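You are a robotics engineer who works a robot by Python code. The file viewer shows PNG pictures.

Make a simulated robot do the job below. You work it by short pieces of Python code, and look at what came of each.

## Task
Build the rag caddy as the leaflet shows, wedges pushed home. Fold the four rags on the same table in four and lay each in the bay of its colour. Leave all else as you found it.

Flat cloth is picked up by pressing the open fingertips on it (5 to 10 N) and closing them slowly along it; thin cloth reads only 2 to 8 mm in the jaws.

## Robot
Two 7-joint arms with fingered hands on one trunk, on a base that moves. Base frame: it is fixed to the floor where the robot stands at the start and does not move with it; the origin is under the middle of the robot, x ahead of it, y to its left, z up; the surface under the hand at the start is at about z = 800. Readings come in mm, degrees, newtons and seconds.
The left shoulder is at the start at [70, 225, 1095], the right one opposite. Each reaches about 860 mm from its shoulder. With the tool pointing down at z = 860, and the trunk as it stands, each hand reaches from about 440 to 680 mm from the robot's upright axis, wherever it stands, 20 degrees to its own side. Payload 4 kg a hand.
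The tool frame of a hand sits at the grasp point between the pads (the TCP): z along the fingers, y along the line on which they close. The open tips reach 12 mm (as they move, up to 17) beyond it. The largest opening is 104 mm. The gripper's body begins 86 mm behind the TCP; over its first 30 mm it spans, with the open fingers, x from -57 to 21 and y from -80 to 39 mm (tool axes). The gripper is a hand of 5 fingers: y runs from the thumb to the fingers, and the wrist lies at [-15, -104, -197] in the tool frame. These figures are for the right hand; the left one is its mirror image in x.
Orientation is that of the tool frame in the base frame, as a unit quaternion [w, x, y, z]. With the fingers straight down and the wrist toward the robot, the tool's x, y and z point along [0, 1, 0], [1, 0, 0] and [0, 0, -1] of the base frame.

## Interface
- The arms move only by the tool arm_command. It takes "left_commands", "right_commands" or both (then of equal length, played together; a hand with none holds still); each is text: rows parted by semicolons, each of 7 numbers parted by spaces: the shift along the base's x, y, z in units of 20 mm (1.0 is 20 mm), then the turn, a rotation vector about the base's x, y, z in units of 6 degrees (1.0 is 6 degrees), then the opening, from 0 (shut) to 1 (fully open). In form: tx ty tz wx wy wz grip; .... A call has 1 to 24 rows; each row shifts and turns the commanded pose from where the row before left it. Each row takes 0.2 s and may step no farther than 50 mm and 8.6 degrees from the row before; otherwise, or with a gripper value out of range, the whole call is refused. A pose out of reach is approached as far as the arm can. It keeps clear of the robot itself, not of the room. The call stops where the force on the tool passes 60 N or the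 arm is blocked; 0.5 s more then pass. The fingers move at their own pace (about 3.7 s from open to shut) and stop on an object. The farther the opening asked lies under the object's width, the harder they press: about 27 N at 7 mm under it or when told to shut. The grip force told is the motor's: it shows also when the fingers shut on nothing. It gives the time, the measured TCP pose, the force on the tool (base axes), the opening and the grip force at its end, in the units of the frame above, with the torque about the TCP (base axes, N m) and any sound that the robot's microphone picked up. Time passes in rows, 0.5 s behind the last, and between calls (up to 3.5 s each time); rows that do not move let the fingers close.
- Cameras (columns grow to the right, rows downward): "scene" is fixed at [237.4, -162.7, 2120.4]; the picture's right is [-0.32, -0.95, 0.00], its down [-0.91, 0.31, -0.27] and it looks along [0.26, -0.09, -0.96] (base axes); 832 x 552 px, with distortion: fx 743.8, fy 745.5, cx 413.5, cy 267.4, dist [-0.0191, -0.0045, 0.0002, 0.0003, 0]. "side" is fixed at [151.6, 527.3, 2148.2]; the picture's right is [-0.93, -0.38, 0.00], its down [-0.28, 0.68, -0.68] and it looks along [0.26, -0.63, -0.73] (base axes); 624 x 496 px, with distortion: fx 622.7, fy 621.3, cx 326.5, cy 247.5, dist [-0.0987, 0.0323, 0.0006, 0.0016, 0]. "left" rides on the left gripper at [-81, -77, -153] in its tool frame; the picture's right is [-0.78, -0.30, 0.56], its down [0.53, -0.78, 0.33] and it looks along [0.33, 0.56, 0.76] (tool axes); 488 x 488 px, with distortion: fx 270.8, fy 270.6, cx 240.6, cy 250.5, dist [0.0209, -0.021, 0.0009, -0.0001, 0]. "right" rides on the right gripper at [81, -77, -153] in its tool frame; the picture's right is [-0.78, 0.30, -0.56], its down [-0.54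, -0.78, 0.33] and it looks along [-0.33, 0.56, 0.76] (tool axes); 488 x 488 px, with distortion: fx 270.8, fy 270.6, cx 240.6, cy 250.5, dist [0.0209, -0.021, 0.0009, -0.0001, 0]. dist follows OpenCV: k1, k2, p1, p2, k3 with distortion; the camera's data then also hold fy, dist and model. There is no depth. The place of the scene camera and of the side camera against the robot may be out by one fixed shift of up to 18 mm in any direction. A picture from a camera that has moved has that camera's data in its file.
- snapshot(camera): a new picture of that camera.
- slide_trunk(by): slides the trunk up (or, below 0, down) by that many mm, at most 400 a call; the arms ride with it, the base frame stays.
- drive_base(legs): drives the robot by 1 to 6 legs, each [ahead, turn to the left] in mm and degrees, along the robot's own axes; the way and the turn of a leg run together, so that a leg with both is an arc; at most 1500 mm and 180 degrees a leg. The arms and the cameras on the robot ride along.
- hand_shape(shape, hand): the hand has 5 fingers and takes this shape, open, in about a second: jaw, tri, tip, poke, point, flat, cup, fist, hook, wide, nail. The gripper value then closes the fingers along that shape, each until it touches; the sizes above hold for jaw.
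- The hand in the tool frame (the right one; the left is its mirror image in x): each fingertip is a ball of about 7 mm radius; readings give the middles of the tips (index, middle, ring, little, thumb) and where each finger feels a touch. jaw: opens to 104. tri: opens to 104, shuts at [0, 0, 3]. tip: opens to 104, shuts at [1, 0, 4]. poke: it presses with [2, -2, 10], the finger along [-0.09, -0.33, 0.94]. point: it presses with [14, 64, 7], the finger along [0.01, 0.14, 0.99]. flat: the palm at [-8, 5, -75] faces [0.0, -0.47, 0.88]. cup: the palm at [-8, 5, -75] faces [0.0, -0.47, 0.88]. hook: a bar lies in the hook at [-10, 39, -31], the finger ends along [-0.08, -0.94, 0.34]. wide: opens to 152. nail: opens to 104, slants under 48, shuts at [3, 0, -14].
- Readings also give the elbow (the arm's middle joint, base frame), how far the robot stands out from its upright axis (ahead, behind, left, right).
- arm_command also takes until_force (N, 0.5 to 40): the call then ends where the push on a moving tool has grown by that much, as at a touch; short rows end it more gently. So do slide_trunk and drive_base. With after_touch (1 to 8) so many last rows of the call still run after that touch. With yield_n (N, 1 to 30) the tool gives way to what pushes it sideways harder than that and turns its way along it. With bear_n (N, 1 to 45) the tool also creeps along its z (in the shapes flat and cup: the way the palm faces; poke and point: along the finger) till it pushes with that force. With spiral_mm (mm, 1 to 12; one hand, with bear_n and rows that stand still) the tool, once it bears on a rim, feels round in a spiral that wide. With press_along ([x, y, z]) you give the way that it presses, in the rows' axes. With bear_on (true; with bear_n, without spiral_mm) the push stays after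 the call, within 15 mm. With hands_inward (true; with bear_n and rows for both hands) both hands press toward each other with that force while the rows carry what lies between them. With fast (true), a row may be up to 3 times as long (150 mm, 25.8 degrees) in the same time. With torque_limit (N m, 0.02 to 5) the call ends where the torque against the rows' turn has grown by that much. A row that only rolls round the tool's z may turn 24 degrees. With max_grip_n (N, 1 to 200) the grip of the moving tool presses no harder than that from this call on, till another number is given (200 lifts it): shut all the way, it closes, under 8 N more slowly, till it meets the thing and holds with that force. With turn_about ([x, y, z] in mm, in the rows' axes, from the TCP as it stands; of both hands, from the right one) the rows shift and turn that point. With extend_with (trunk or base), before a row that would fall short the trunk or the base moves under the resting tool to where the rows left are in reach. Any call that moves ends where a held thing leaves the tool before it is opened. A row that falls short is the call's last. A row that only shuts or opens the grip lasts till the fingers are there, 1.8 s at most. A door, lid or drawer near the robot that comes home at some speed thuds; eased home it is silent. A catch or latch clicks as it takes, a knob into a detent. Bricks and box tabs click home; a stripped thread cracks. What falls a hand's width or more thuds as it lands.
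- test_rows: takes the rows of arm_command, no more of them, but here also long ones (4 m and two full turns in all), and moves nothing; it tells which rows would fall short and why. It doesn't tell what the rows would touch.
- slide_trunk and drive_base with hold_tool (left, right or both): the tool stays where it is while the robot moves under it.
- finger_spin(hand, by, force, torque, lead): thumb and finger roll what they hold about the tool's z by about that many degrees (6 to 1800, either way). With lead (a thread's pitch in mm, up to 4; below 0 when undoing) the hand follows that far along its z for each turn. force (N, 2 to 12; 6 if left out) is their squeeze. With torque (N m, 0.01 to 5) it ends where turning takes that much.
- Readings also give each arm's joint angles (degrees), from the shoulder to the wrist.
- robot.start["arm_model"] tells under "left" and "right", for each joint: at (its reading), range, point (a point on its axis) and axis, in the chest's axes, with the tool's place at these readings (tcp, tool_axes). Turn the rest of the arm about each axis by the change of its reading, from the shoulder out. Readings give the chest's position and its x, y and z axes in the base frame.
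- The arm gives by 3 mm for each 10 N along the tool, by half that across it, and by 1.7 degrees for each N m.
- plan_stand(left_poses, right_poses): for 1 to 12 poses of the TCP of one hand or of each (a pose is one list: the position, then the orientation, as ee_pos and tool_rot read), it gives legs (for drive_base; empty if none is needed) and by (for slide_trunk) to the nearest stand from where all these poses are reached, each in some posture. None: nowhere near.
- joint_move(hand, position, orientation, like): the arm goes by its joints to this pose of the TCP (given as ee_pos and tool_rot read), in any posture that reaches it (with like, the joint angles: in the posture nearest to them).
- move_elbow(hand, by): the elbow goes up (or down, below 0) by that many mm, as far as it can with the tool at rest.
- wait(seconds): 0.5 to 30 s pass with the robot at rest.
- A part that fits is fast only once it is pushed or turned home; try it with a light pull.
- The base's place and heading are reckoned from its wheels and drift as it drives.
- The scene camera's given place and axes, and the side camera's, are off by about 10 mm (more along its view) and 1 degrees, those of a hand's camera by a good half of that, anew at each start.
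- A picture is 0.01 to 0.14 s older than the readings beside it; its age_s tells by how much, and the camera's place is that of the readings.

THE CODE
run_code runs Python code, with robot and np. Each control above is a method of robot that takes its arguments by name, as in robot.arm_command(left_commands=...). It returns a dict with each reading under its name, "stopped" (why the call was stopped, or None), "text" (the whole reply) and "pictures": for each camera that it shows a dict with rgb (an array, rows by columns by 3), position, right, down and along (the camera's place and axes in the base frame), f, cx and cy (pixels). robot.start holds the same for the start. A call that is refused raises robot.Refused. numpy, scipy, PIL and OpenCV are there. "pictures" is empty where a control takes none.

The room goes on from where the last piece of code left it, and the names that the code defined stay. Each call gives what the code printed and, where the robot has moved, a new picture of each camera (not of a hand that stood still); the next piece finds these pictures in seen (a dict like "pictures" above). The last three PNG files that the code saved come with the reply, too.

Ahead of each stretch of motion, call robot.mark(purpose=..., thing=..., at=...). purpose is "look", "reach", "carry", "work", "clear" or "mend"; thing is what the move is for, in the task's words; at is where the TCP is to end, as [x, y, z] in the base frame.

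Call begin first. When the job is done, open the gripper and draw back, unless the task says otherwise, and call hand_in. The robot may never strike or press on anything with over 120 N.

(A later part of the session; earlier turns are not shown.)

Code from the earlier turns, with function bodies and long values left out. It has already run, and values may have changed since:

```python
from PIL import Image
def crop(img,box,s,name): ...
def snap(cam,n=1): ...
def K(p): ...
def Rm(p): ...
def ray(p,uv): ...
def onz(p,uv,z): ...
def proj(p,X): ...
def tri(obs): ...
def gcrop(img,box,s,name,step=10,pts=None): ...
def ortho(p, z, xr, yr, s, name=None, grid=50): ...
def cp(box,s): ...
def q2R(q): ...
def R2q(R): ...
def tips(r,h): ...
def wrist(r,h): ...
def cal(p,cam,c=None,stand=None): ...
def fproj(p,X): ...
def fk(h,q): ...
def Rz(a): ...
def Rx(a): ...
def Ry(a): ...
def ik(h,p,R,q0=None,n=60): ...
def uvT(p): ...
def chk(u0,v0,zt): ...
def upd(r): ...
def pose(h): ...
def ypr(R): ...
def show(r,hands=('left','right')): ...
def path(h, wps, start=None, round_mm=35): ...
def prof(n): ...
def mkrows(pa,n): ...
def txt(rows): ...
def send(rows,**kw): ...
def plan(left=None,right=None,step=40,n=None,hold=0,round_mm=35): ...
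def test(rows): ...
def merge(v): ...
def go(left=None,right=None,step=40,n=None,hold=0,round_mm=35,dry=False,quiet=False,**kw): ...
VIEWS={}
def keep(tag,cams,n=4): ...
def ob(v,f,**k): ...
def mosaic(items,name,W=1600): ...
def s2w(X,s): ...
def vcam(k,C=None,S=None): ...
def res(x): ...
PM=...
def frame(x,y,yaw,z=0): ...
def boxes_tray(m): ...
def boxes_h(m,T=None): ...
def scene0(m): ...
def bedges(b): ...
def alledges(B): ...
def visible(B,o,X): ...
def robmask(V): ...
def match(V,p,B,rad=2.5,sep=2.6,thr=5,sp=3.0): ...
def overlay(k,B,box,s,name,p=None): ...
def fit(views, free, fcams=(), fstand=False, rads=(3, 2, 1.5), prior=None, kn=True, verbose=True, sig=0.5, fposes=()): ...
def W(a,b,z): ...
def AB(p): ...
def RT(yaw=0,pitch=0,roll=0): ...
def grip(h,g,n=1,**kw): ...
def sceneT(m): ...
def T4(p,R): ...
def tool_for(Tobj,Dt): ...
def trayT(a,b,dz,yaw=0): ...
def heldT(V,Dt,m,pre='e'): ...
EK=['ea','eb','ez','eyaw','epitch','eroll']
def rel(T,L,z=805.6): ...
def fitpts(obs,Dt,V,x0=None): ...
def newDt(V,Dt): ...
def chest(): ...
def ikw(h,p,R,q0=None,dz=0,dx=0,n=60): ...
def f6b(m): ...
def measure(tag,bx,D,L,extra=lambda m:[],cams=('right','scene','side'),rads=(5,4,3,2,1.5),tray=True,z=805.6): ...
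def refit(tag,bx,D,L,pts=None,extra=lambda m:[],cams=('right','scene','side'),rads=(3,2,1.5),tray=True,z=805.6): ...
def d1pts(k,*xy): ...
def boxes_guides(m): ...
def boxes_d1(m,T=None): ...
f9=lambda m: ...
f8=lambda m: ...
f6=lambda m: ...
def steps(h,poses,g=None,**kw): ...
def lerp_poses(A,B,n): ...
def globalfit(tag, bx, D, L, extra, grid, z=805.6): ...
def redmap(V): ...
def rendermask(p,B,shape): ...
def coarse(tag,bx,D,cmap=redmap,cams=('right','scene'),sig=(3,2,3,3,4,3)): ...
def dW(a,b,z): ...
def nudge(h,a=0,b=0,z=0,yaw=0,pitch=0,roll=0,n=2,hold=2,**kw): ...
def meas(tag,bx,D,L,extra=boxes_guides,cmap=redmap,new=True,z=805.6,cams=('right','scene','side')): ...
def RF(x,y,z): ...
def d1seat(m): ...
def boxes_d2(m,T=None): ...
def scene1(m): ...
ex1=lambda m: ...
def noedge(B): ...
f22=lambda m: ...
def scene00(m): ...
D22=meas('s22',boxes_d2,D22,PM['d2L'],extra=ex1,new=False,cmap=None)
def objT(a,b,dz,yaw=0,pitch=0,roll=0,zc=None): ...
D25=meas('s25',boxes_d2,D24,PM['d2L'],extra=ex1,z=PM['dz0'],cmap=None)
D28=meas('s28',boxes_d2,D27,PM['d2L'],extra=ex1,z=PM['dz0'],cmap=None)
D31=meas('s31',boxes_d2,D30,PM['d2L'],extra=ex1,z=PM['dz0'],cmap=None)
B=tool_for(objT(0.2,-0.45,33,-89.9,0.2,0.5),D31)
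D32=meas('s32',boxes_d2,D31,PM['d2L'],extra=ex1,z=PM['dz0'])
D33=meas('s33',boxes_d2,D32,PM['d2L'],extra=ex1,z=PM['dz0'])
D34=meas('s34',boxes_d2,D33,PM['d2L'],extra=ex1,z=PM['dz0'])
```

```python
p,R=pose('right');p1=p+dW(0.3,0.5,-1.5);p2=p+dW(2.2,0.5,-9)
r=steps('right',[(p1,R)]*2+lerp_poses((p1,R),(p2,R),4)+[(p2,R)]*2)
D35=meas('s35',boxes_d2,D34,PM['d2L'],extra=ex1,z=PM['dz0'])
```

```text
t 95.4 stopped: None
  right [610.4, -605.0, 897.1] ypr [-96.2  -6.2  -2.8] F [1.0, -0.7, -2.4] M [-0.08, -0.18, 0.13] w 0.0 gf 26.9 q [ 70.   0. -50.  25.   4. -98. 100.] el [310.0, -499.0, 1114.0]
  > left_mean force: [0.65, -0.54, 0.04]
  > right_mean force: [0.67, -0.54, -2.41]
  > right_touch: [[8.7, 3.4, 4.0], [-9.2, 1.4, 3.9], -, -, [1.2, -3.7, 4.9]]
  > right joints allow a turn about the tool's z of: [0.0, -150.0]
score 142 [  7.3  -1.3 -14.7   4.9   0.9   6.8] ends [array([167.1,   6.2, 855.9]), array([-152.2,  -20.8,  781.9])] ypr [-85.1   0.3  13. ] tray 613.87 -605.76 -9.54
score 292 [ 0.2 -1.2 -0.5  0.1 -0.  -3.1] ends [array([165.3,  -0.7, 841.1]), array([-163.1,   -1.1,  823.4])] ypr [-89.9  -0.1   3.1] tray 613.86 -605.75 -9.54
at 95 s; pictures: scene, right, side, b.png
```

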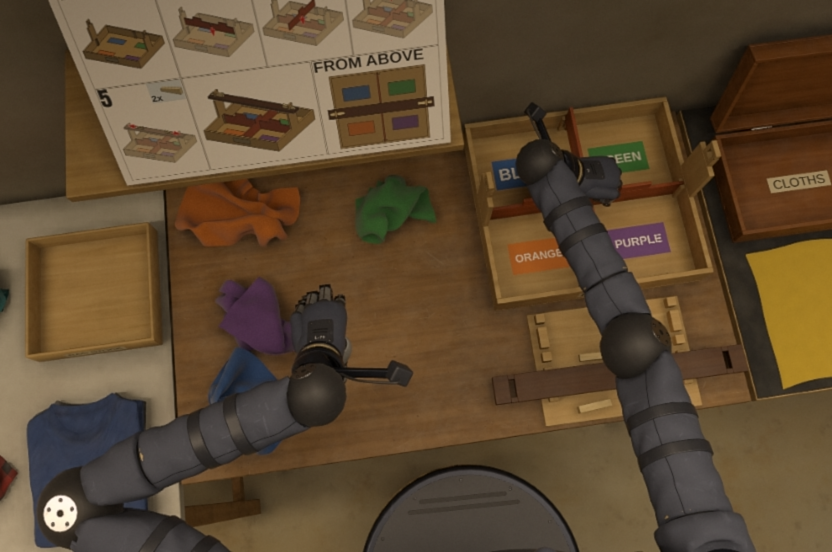

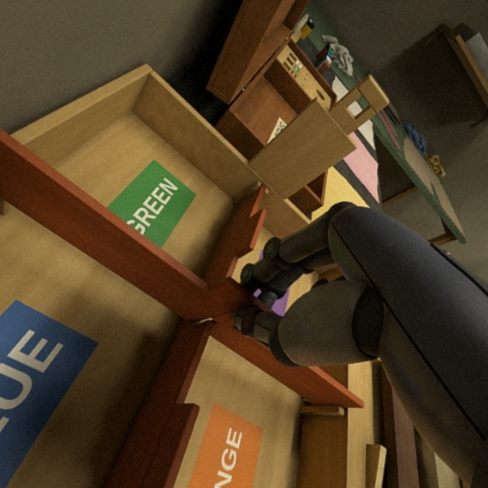

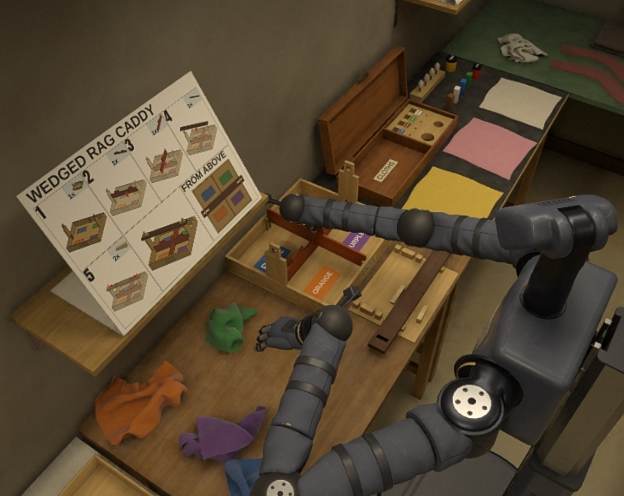

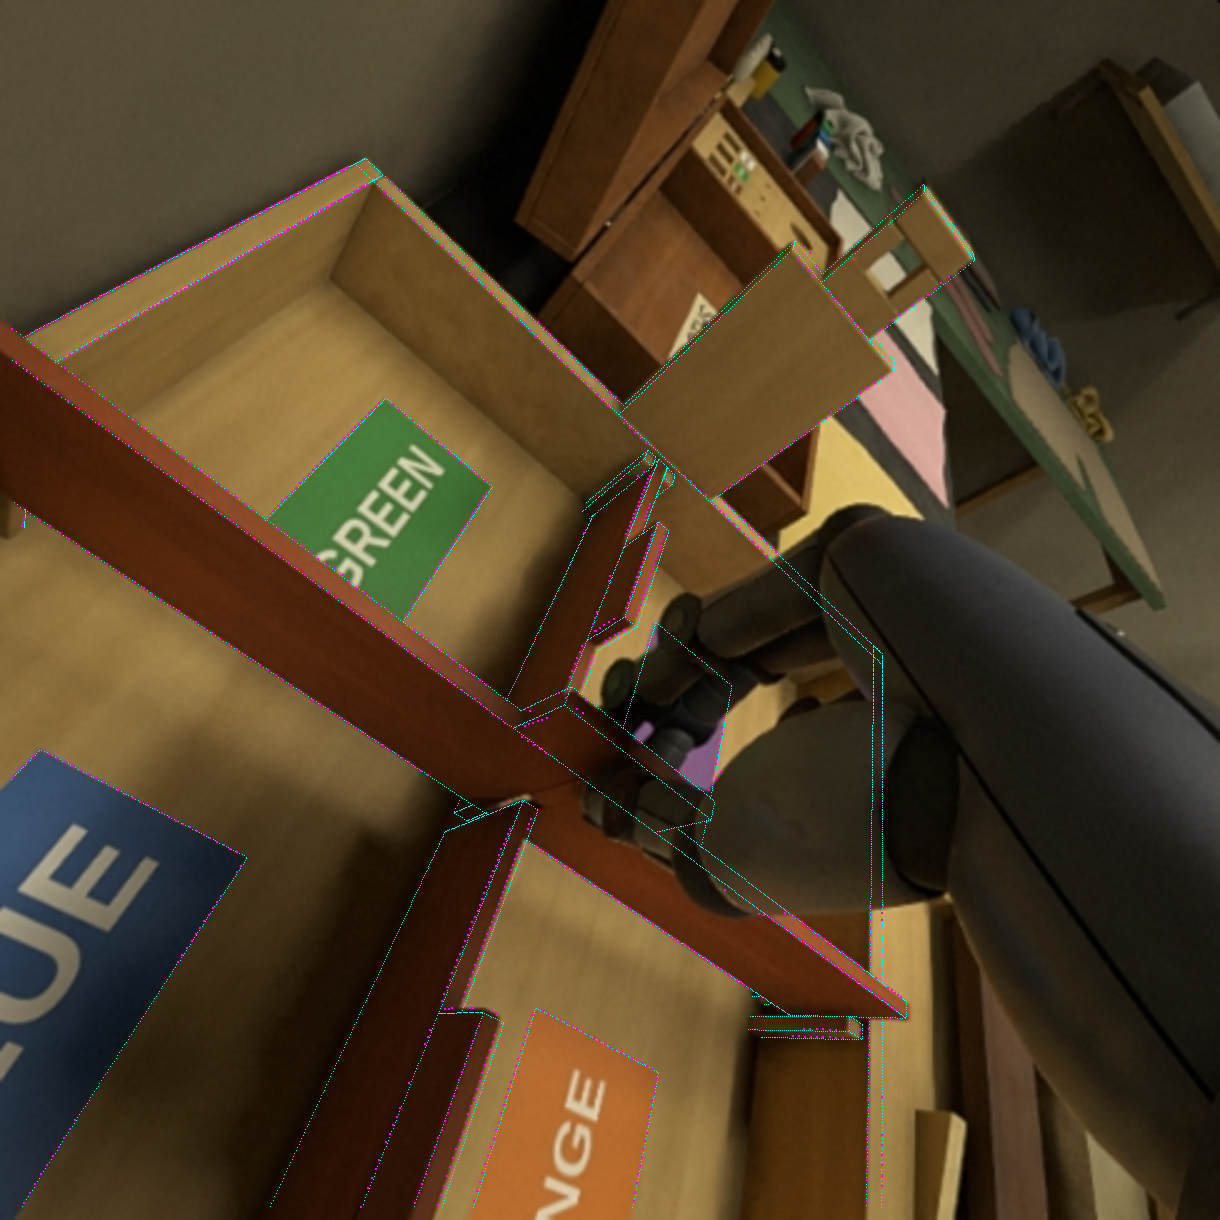

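```python
r=nudge('right',a=2.2,b=0.6,z=0.3,pitch=1.5,n=3,hold=2)
D36=meas('s36',boxes_d2,D35,PM['d2L'],extra=ex1,z=PM['dz0'])
```

```text
t 96.7 stopped: None
  right [612.5, -604.6, 897.0] ypr [-96.2  -6.4  -4.1] F [0.8, 0.4, -2.4] M [-0.15, 0.06, -0.12] w 0.0 gf 27.0 q [ 74.  -4. -50.  13.   4. -93.  98.] el [319.0, -474.0, 1136.0]
  > left_mean force: [1.18, -0.55, -0.08]
  > right_mean force: [-0.06, -0.03, -2.25]
  > right_touch: [[9.1, 3.3, 2.3], [-9.5, 1.9, 4.1], -, -, [0.6, -3.9, 3.1]]
  > right joints allow a turn about the tool's z of: [0.0, -150.0]
score 296 [-0.3 -1.9  0.5  0.3 -0.1 -1.8] ends [array([163.1,   0.2, 832.4]), array([-165.8,   -0.8,  832.6])] ypr [-89.8  -0.4  -0. ] tray 613.97 -605.74 -9.52
score 296 [-0.3 -1.9  0.5  0.3 -0.1 -1.8] ends [array([163.1,   0.2, 832.4]), array([-165.8,   -0.8,  832.6])] ypr [-89.8  -0.4  -0. ] tray 613.98 -605.74 -9.52
at 97 s; pictures: scene, side, b.png
```

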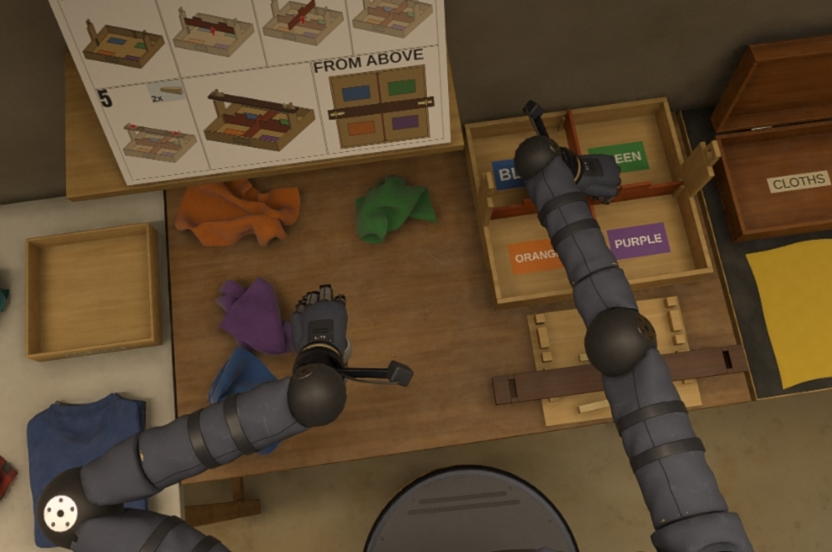

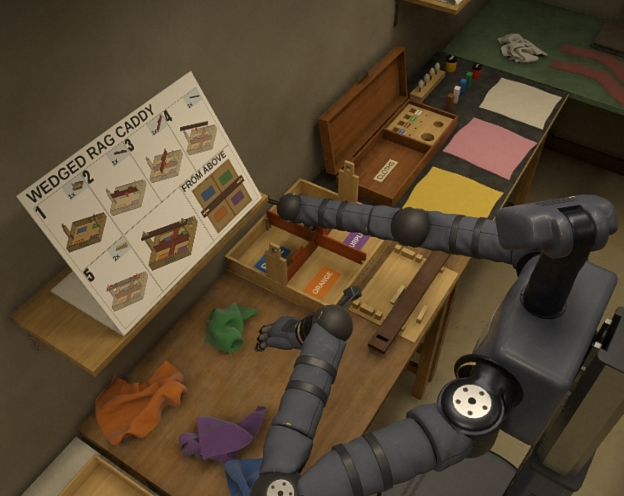

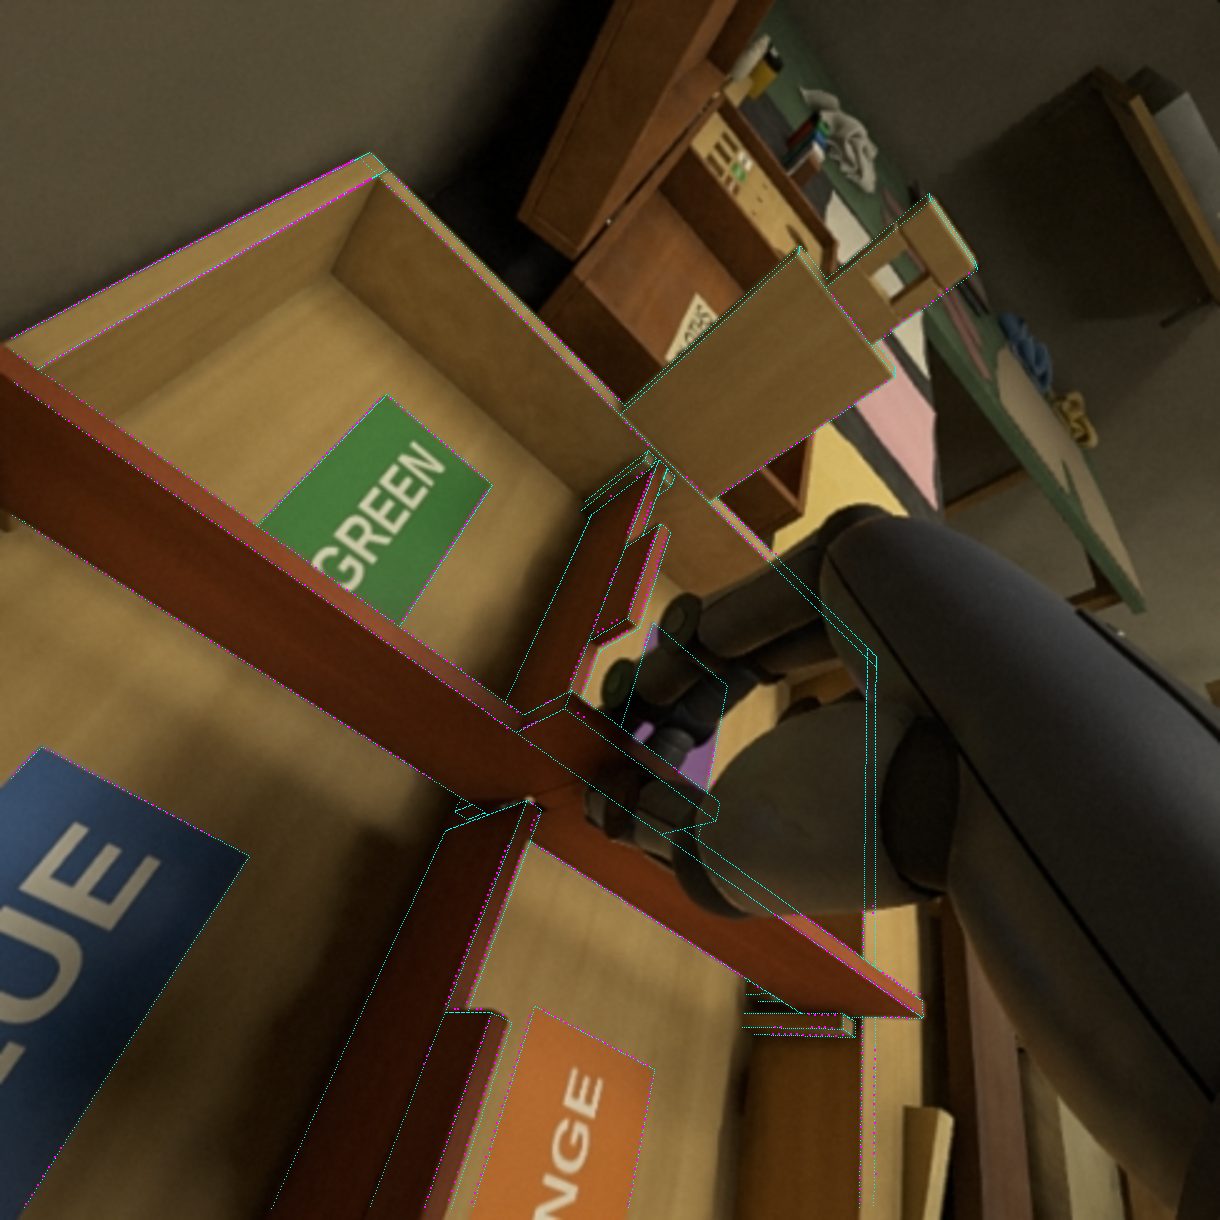

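```python
r=nudge('right',a=1.2,b=0,z=0.3,pitch=-0.5,n=2,hold=1)
D37=meas('s37',boxes_d2,D36,PM['d2L'],extra=ex1,z=PM['dz0'],cmap=None)
robot.mark(purpose='work',thing='cross divider',at=list(pose('right')[0]-[0,0,26]))
r=upd(robot.slide_trunk(by=-31,until_force=8)); show(r)
D38=meas('s38',boxes_d2,D37,PM['d2L'],extra=ex1,z=PM['dz0'],cmap=None)
```

```text
t 97.6 stopped: None
  right [613.5, -604.8, 897.2] ypr [-96.4  -5.9  -3.6] F [-2.0, 0.1, -2.6] M [-0.19, -0.12, 0.18] w 0.0 gf 27.0 q [ 73.  -4. -50.  15.   4. -94.  99.] el [318.0, -479.0, 1133.0]
  > right_touch: [[8.3, 3.1, 3.1], [-8.5, 2.2, 4.1], -, -, [0.3, -3.8, 3.4]]
  > right joints allow a turn about the tool's z of: [0.0, -150.0]
score 295 [ 0.1 -0.6  0.2  0.1 -0.4 -0.8] ends [array([163.7,   0.2, 831.8]), array([-165.1,   -0.5,  834. ])] ypr [-89.9  -0.3  -0.4] tray 613.89 -605.70 -9.51
t 99.0 stopped: the force on the tool changed by as much as was asked; the commanded pose is now the measured one
  left [462.3, -111.1, 1042.3] ypr [-12.3   0.2   0.1] F [-1.0, 0.4, 0.1] M [-0.03, -0.08, -0.23] w 103.7 gf 0.1 q [ 88.  62. -79. 136.  60. -86.  74.] el [327.0, 232.0, 1202.0]
  right [614.8, -604.2, 894.4] ypr [-96.5  -6.1  -3.5] F [-2.8, 0.1, 1.2] M [0.07, -0.19, 0.26] w 0.0 gf 27.0 q [ 74.  -2. -56.  17.  11. -95. 100.] el [318.0, -484.0, 1126.0]
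  > right_touch: [[9.6, 2.5, 3.2], [-8.2, 1.6, 4.0], -, -, [0.1, -4.2, 3.1]]
  > stopped: the force on the tool changed by as much as was asked; the commanded pose is now the measured one
score 300 [ 0.8 -0.   0.  -0.  -1.1  0.3] ends [array([164.9,  -0.3, 830.4]), array([-163.9,   -0.6,  829.9])] ypr [-89.9  -1.5   0.1] tray 614.08 -606.03 -9.54
at 99 s; pictures: scene, left, side, b.png
```

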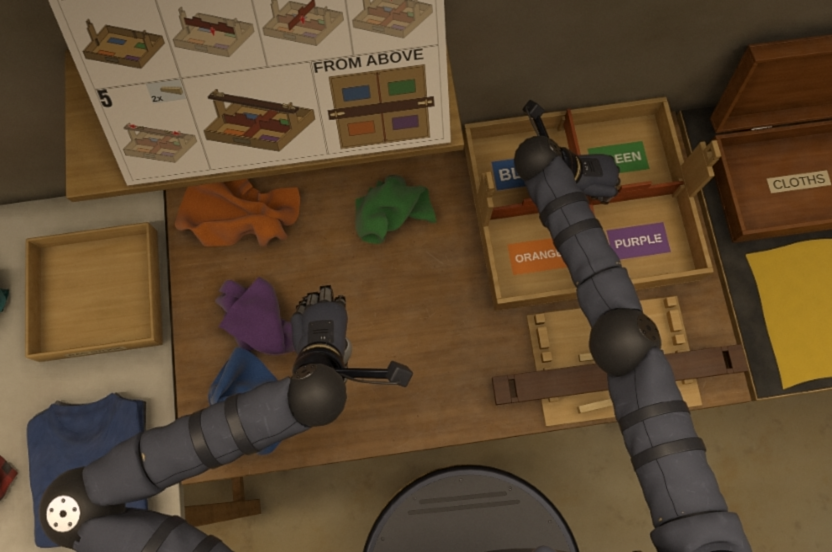

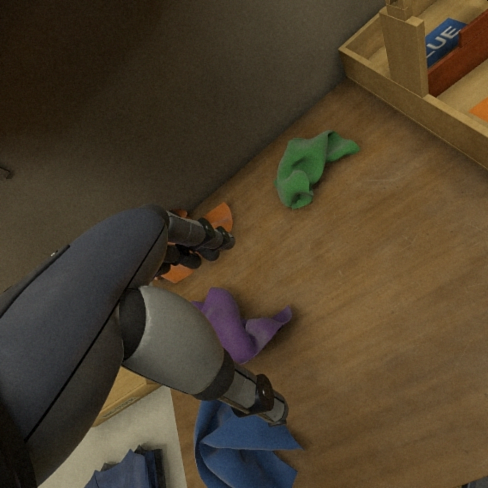

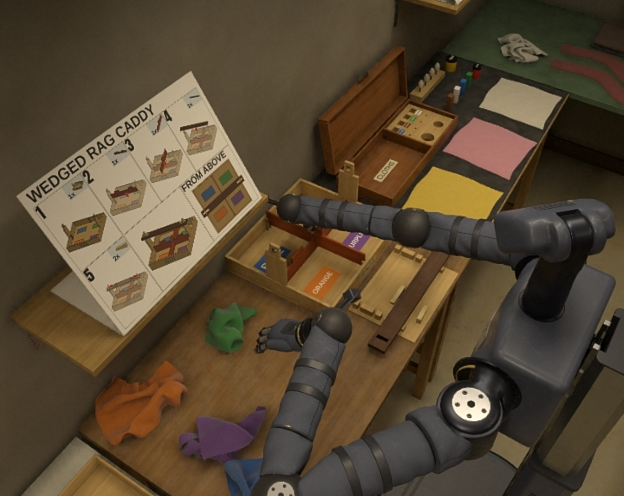

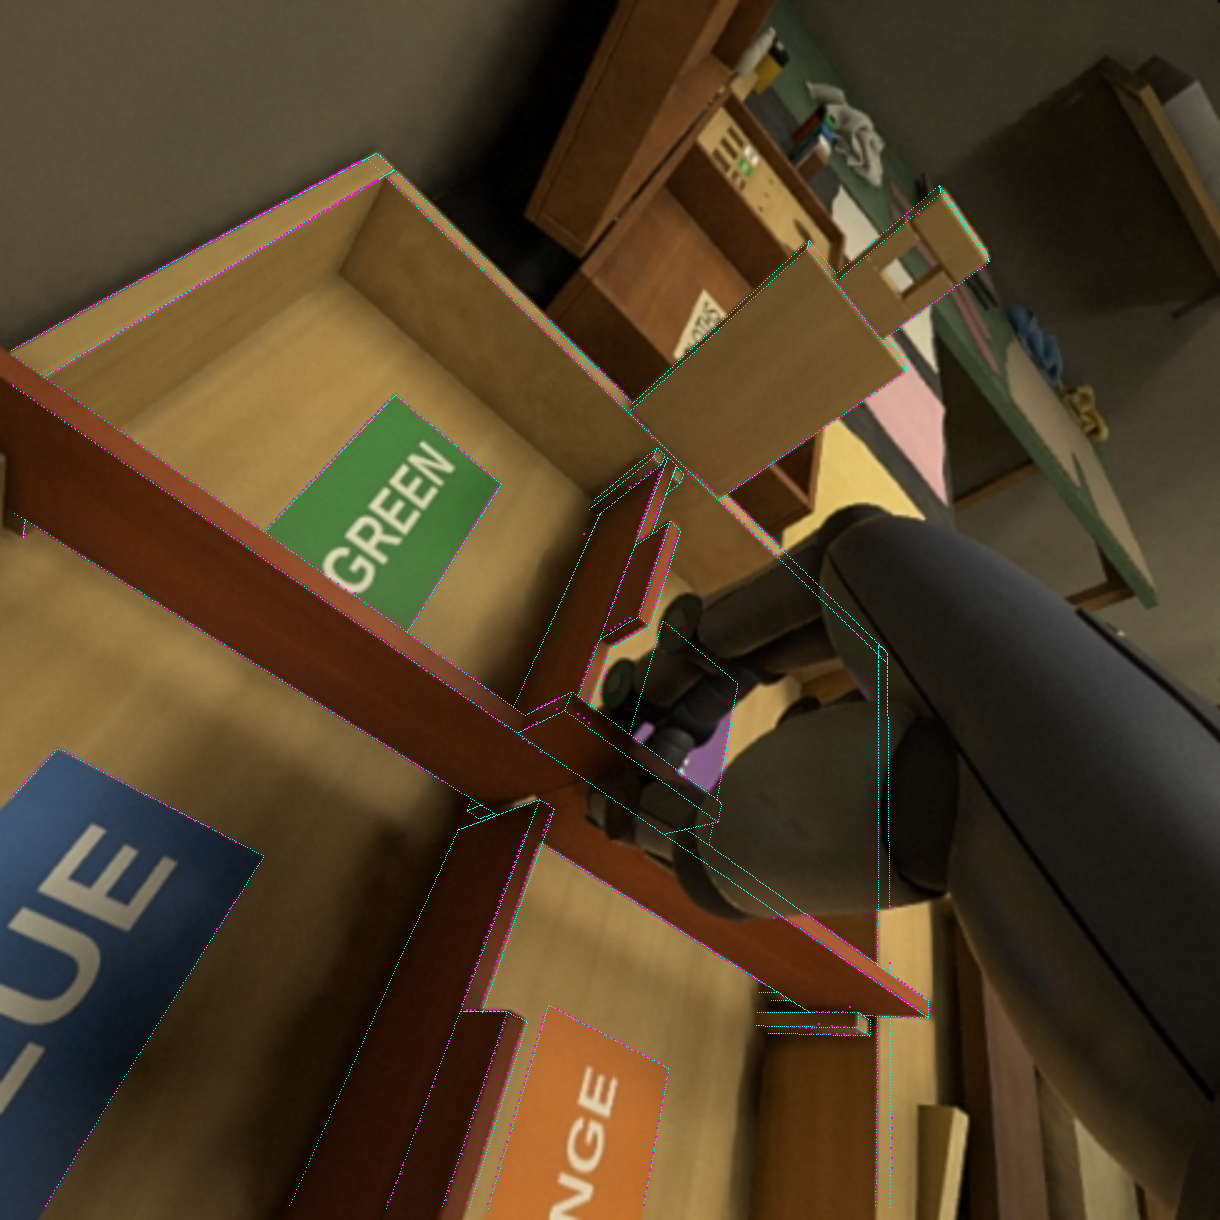

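```python
PM.update(la1=0.,lb1=0.,lp1=0.,ly1=0.,sl2=3.76,so2=0.)
def d1seat(m):
    C=np.eye(4);C[2,3]=m['dz0']
    return boxes_d1(m,frame(m['tx'],m['ty'],m['tyaw'])@C@T4([m['la1'],m['lb1'],0],Rz(m['ly1'])@Ry(m['lp1']))@np.linalg.inv(C))
def boxes_d2(m,T=None):
    T=frame(m['d2x'],m['d2y'],m['d2yaw']) if T is None else T;t=[-m['dt'],m['dt']];zm=(m['dz0']+m['dz1'])/2
    return [(T,t,[-m['d2L'],m['so2']-m['sl2']],[m['dz0'],m['dz1']],'d2'),(T,t,[m['so2']+m['sl2'],m['d2L']],[m['dz0'],m['dz1']],'d2'),(T,t,[-m['tab2'],m['tab2']],[m['dz1'],m['dz1']+m['tabh']],'tab')]
V=VIEWS['s38_right'];f=lambda m: boxes_tray(m)+ex1(m)+boxes_d2(m,heldT(V,D38,m))
fit([('s38_right',f)],['la1','lb1','lp1','ly1']+EK,rads=(2,1.5,1.5)); print(rel(heldT(V,D38,PM),PM['d2L'],PM['dz0']))
V2=dict(V,rgb=np.clip((V['rgb']/255.)**0.5*300,0,255).astype(np.uint8))
a=overlay(V2,f(PM),(175,295,245,355),11,None); b=gcrop(V2['rgb'],(175,295,245,355),11,'c.png',step=0)
V3=VIEWS['s23_right'];c=gcrop(np.clip((V3['rgb']/255.)**0.5*300,0,255).astype(np.uint8),(175,295,245,355),11,'c.png',step=0)
V3=VIEWS['s36_right'];d=gcrop(np.clip((V3['rgb']/255.)**0.5*300,0,255).astype(np.uint8),(175,295,245,355),11,'c.png',step=0)
o=Image.new('RGB',(1540,1320));o.paste(a,(0,0));o.paste(b,(770,0));o.paste(c,(0,660));o.paste(d,(770,660));o.save('c.png')
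```

```text
la1=1.65(0.23) lb1=-0.47(0.11) lp1=-1.39(0.22) ly1=0.20(0.03) ea=0.70(0.52) eb=-0.57(0.46) ez=-1.36(1.00) eyaw=0.00(0.10) epitch=0.26(0.20) eroll=0.01(0.18)
[('s38_right', 1093, 0.21)]
[array([164.4,  -0.9, 829.1]), array([-164.5,   -1.2,  828.5])]
at 99 s; pictures: c.png
```

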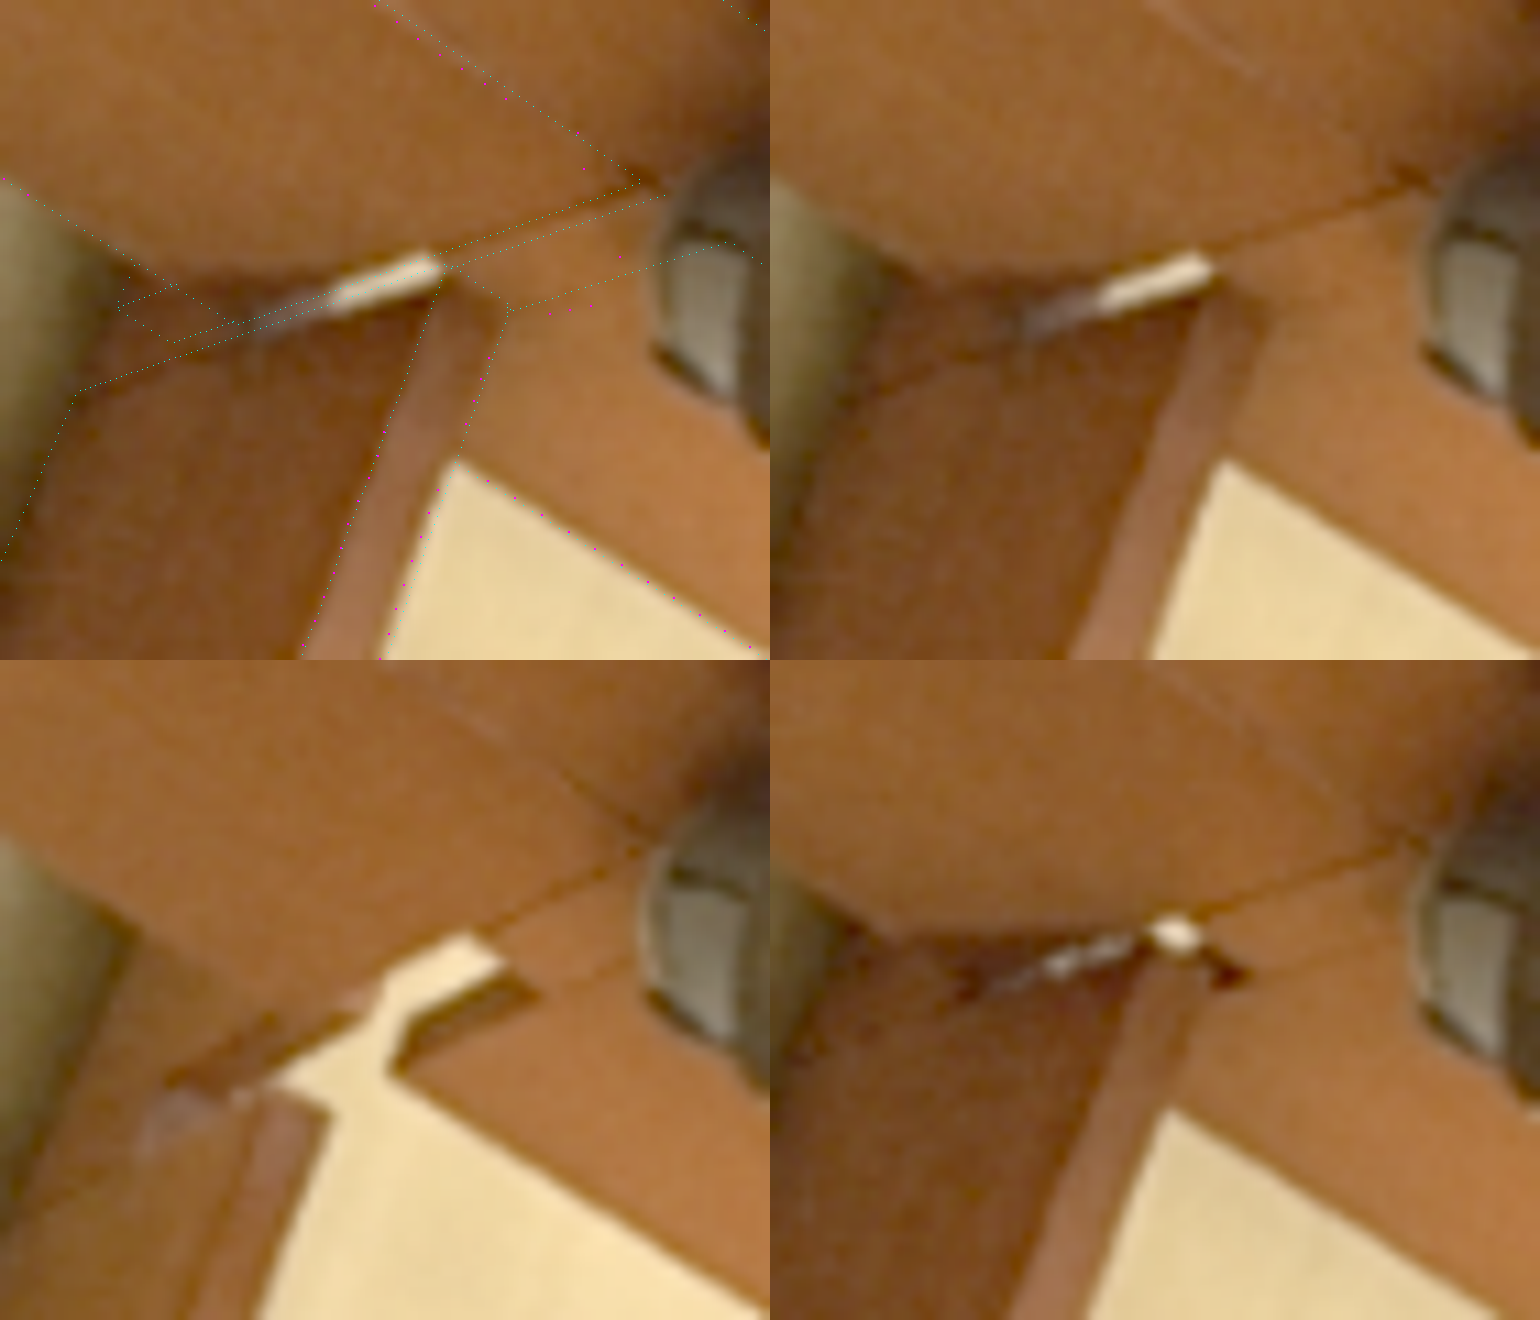

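```python
PM.update({k:0. for k in EK}); sav=dict(PM)
for tag,D in [('s19',None),('s20',None),('s21',None),('s22',D22),('s25',D25),('s28',D28),('s31',D31),('s33',D33),('s35',D35),('s36',D36),('s38',D38)]:
    V=VIEWS[tag+'_right']; PM.update(sav); PM.update(la1=0.,lb1=0.,lp1=0.,ly1=0.)
    f=(lambda m: boxes_tray(m)+ex1(m)+boxes_d2(m,heldT(V,D,m))) if D is not None else scene1
    fit([(tag+'_right',f)],['la1','lb1','lp1','ly1','tx','ty','tyaw'],rads=(3,2,1.5),verbose=False,prior={'lp1':1.0})
    s=np.sin(np.radians(PM['lp1']))
    print(tag,'a bottom/mid/top %.2f %.2f %.2f  b %.2f yaw %.2f'%(PM['la1'],PM['la1']+25*s,PM['la1']+51*s,PM['lb1'],PM['ly1']),'tray %.2f %.2f'%(PM['tx'],PM['ty']))
print(rel(heldT(VIEWS['s38_right'],D38,PM),PM['d2L'],PM['dz0']))
```

```text
s19 a bottom/mid/top 0.36 0.23 0.09  b -0.04 yaw -0.03 tray 614.88 -605.80
s20 a bottom/mid/top 0.01 -0.11 -0.24  b -0.01 yaw -0.01 tray 614.54 -605.74
s21 a bottom/mid/top -0.74 -0.10 0.56  b -0.17 yaw -0.01 tray 614.59 -605.73
s22 a bottom/mid/top 0.45 0.32 0.19  b -1.34 yaw 0.19 tray 614.14 -605.73
s25 a bottom/mid/top 0.34 0.21 0.07  b -1.05 yaw 0.18 tray 614.09 -605.73
s28 a bottom/mid/top 0.96 0.70 0.42  b -1.09 yaw 0.21 tray 614.16 -605.68
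s31 a bottom/mid/top 0.60 0.45 0.30  b -1.17 yaw 0.18 tray 614.13 -605.68
s33 a bottom/mid/top 0.49 0.36 0.23  b -1.57 yaw 0.18 tray 614.13 -605.91
s35 a bottom/mid/top 1.66 1.18 0.68  b -0.93 yaw 0.24 tray 613.81 -605.74
s36 a bottom/mid/top 2.10 1.47 0.83  b -0.67 yaw 0.17 tray 613.91 -605.72
s38 a bottom/mid/top 1.68 1.08 0.46  b -0.49 yaw 0.20 tray 614.04 -606.00
[array([165. ,  -0.3, 830.4]), array([-163.9,   -0.7,  829.9])]
at 99 s; pictures: none, as the robot has not moved
```

```python
PM.update(la1=0.7,lb1=-0.6,lp1=0.,ly1=0.15)
p,R=pose('right');p1=p+dW(-0.3,-1.6,2);p2=p1+dW(0,0,-8)
r=steps('right',[(p+dW(0,0,2),R),(p1,R),(p1,R)]+lerp_poses((p1,R),(p2,R),4),until_force=7)
D39=meas('s39',boxes_d2,D38,PM['d2L'],extra=ex1,z=PM['dz0'],cmap=None)
```

```text
t 100.7 stopped: None
  right [614.4, -604.9, 888.2] ypr [-96.5  -6.1  -3.3] F [-2.1, -1.7, -1.2] M [0.23, -0.21, 0.23] w 0.0 gf 26.5 q [ 75.  -3. -66.  14.  21. -92. 101.] el [319.0, -479.0, 1131.0]
  > right_touch: [[9.8, 2.8, 3.2], [-8.3, 2.1, 3.5], -, -, [-0.1, -4.1, 2.9]]
  > right joints allow a turn about the tool's z of: [0.0, -150.0]
score 317 [-0.6 -0.3  0.2 -0.   0.7 -1. ] ends [array([164.2,  -0.5, 821.9]), array([-164.6,   -0.7,  826.4])] ypr [-90.   -0.8  -0.8] tray 613.92 -605.64 -9.52
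at 101 s; pictures: scene, right, side, b.png
```

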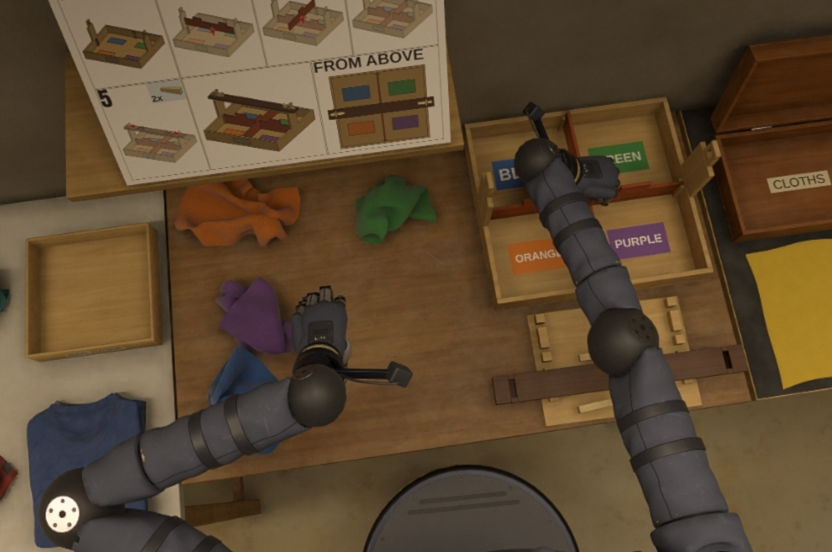

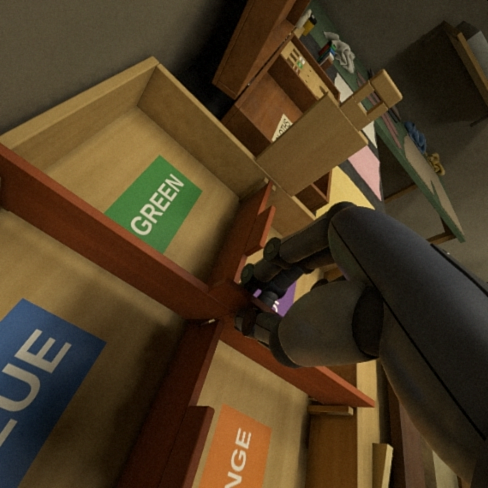

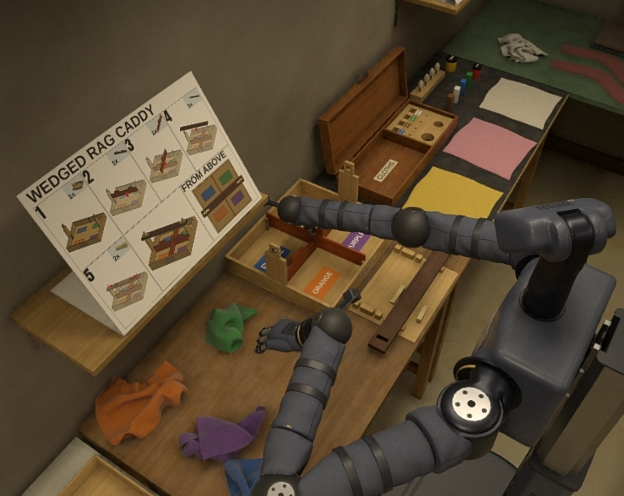

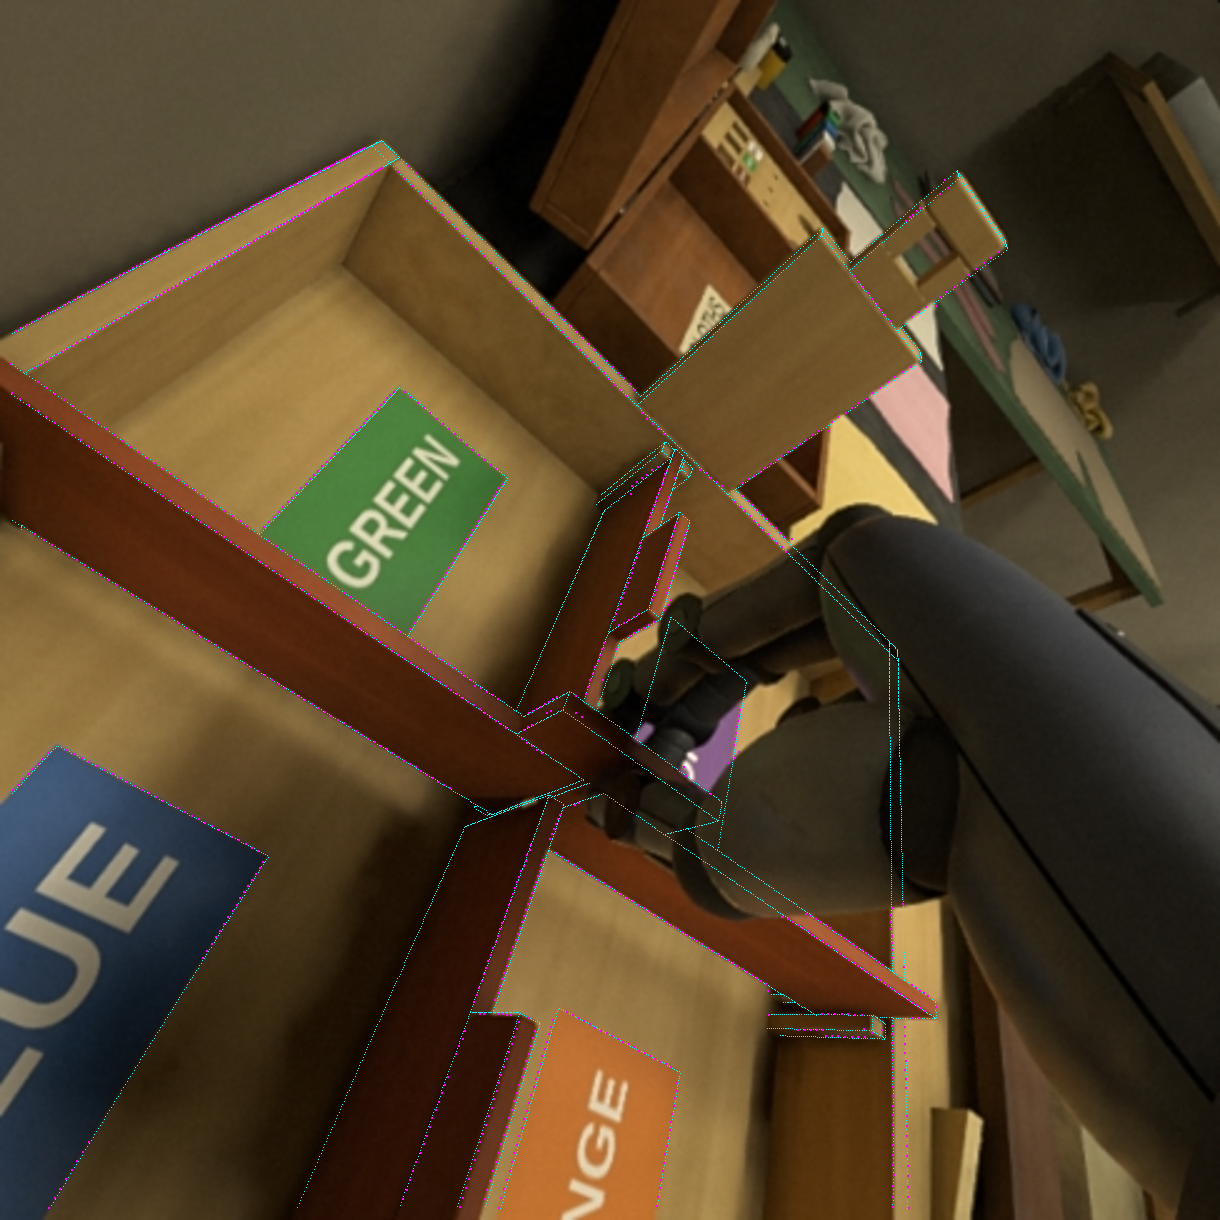

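```python
r=upd(robot.slide_trunk(by=-26,until_force=10)); show(r,['right'])
D40=meas('s40',boxes_d2,D39,PM['d2L'],extra=ex1,z=PM['dz0'],cmap=None)
```

```text
t 103.0 stopped: the force on the tool changed by as much as was asked; the commanded pose is now the measured one
  right [615.2, -605.3, 871.2] ypr [-96.5  -5.9  -3.3] F [-3.5, -1.3, 0.3] M [0.28, -0.06, 0.1] w 0.0 gf 26.6 q [ 76.  -3. -67.  13.  22. -93. 100.] el [320.0, -478.0, 1111.0]
  > right_touch: [[8.9, 2.7, 2.9], [-9.4, 2.5, 4.0], -, -, [-0.7, -4.0, 4.3]]
  > stopped: the force on the tool changed by as much as was asked; the commanded pose is now the measured one
score 302 [-0.2 -0.4  0.1  0.1  0.3  0.4] ends [array([164.9,   0. , 806.1]), array([-163.9,   -0.6,  808.4])] ypr [-89.9  -0.4  -0.4] tray 613.85 -605.73 -9.50
at 103 s; pictures: scene, right, left, side, b.png
```

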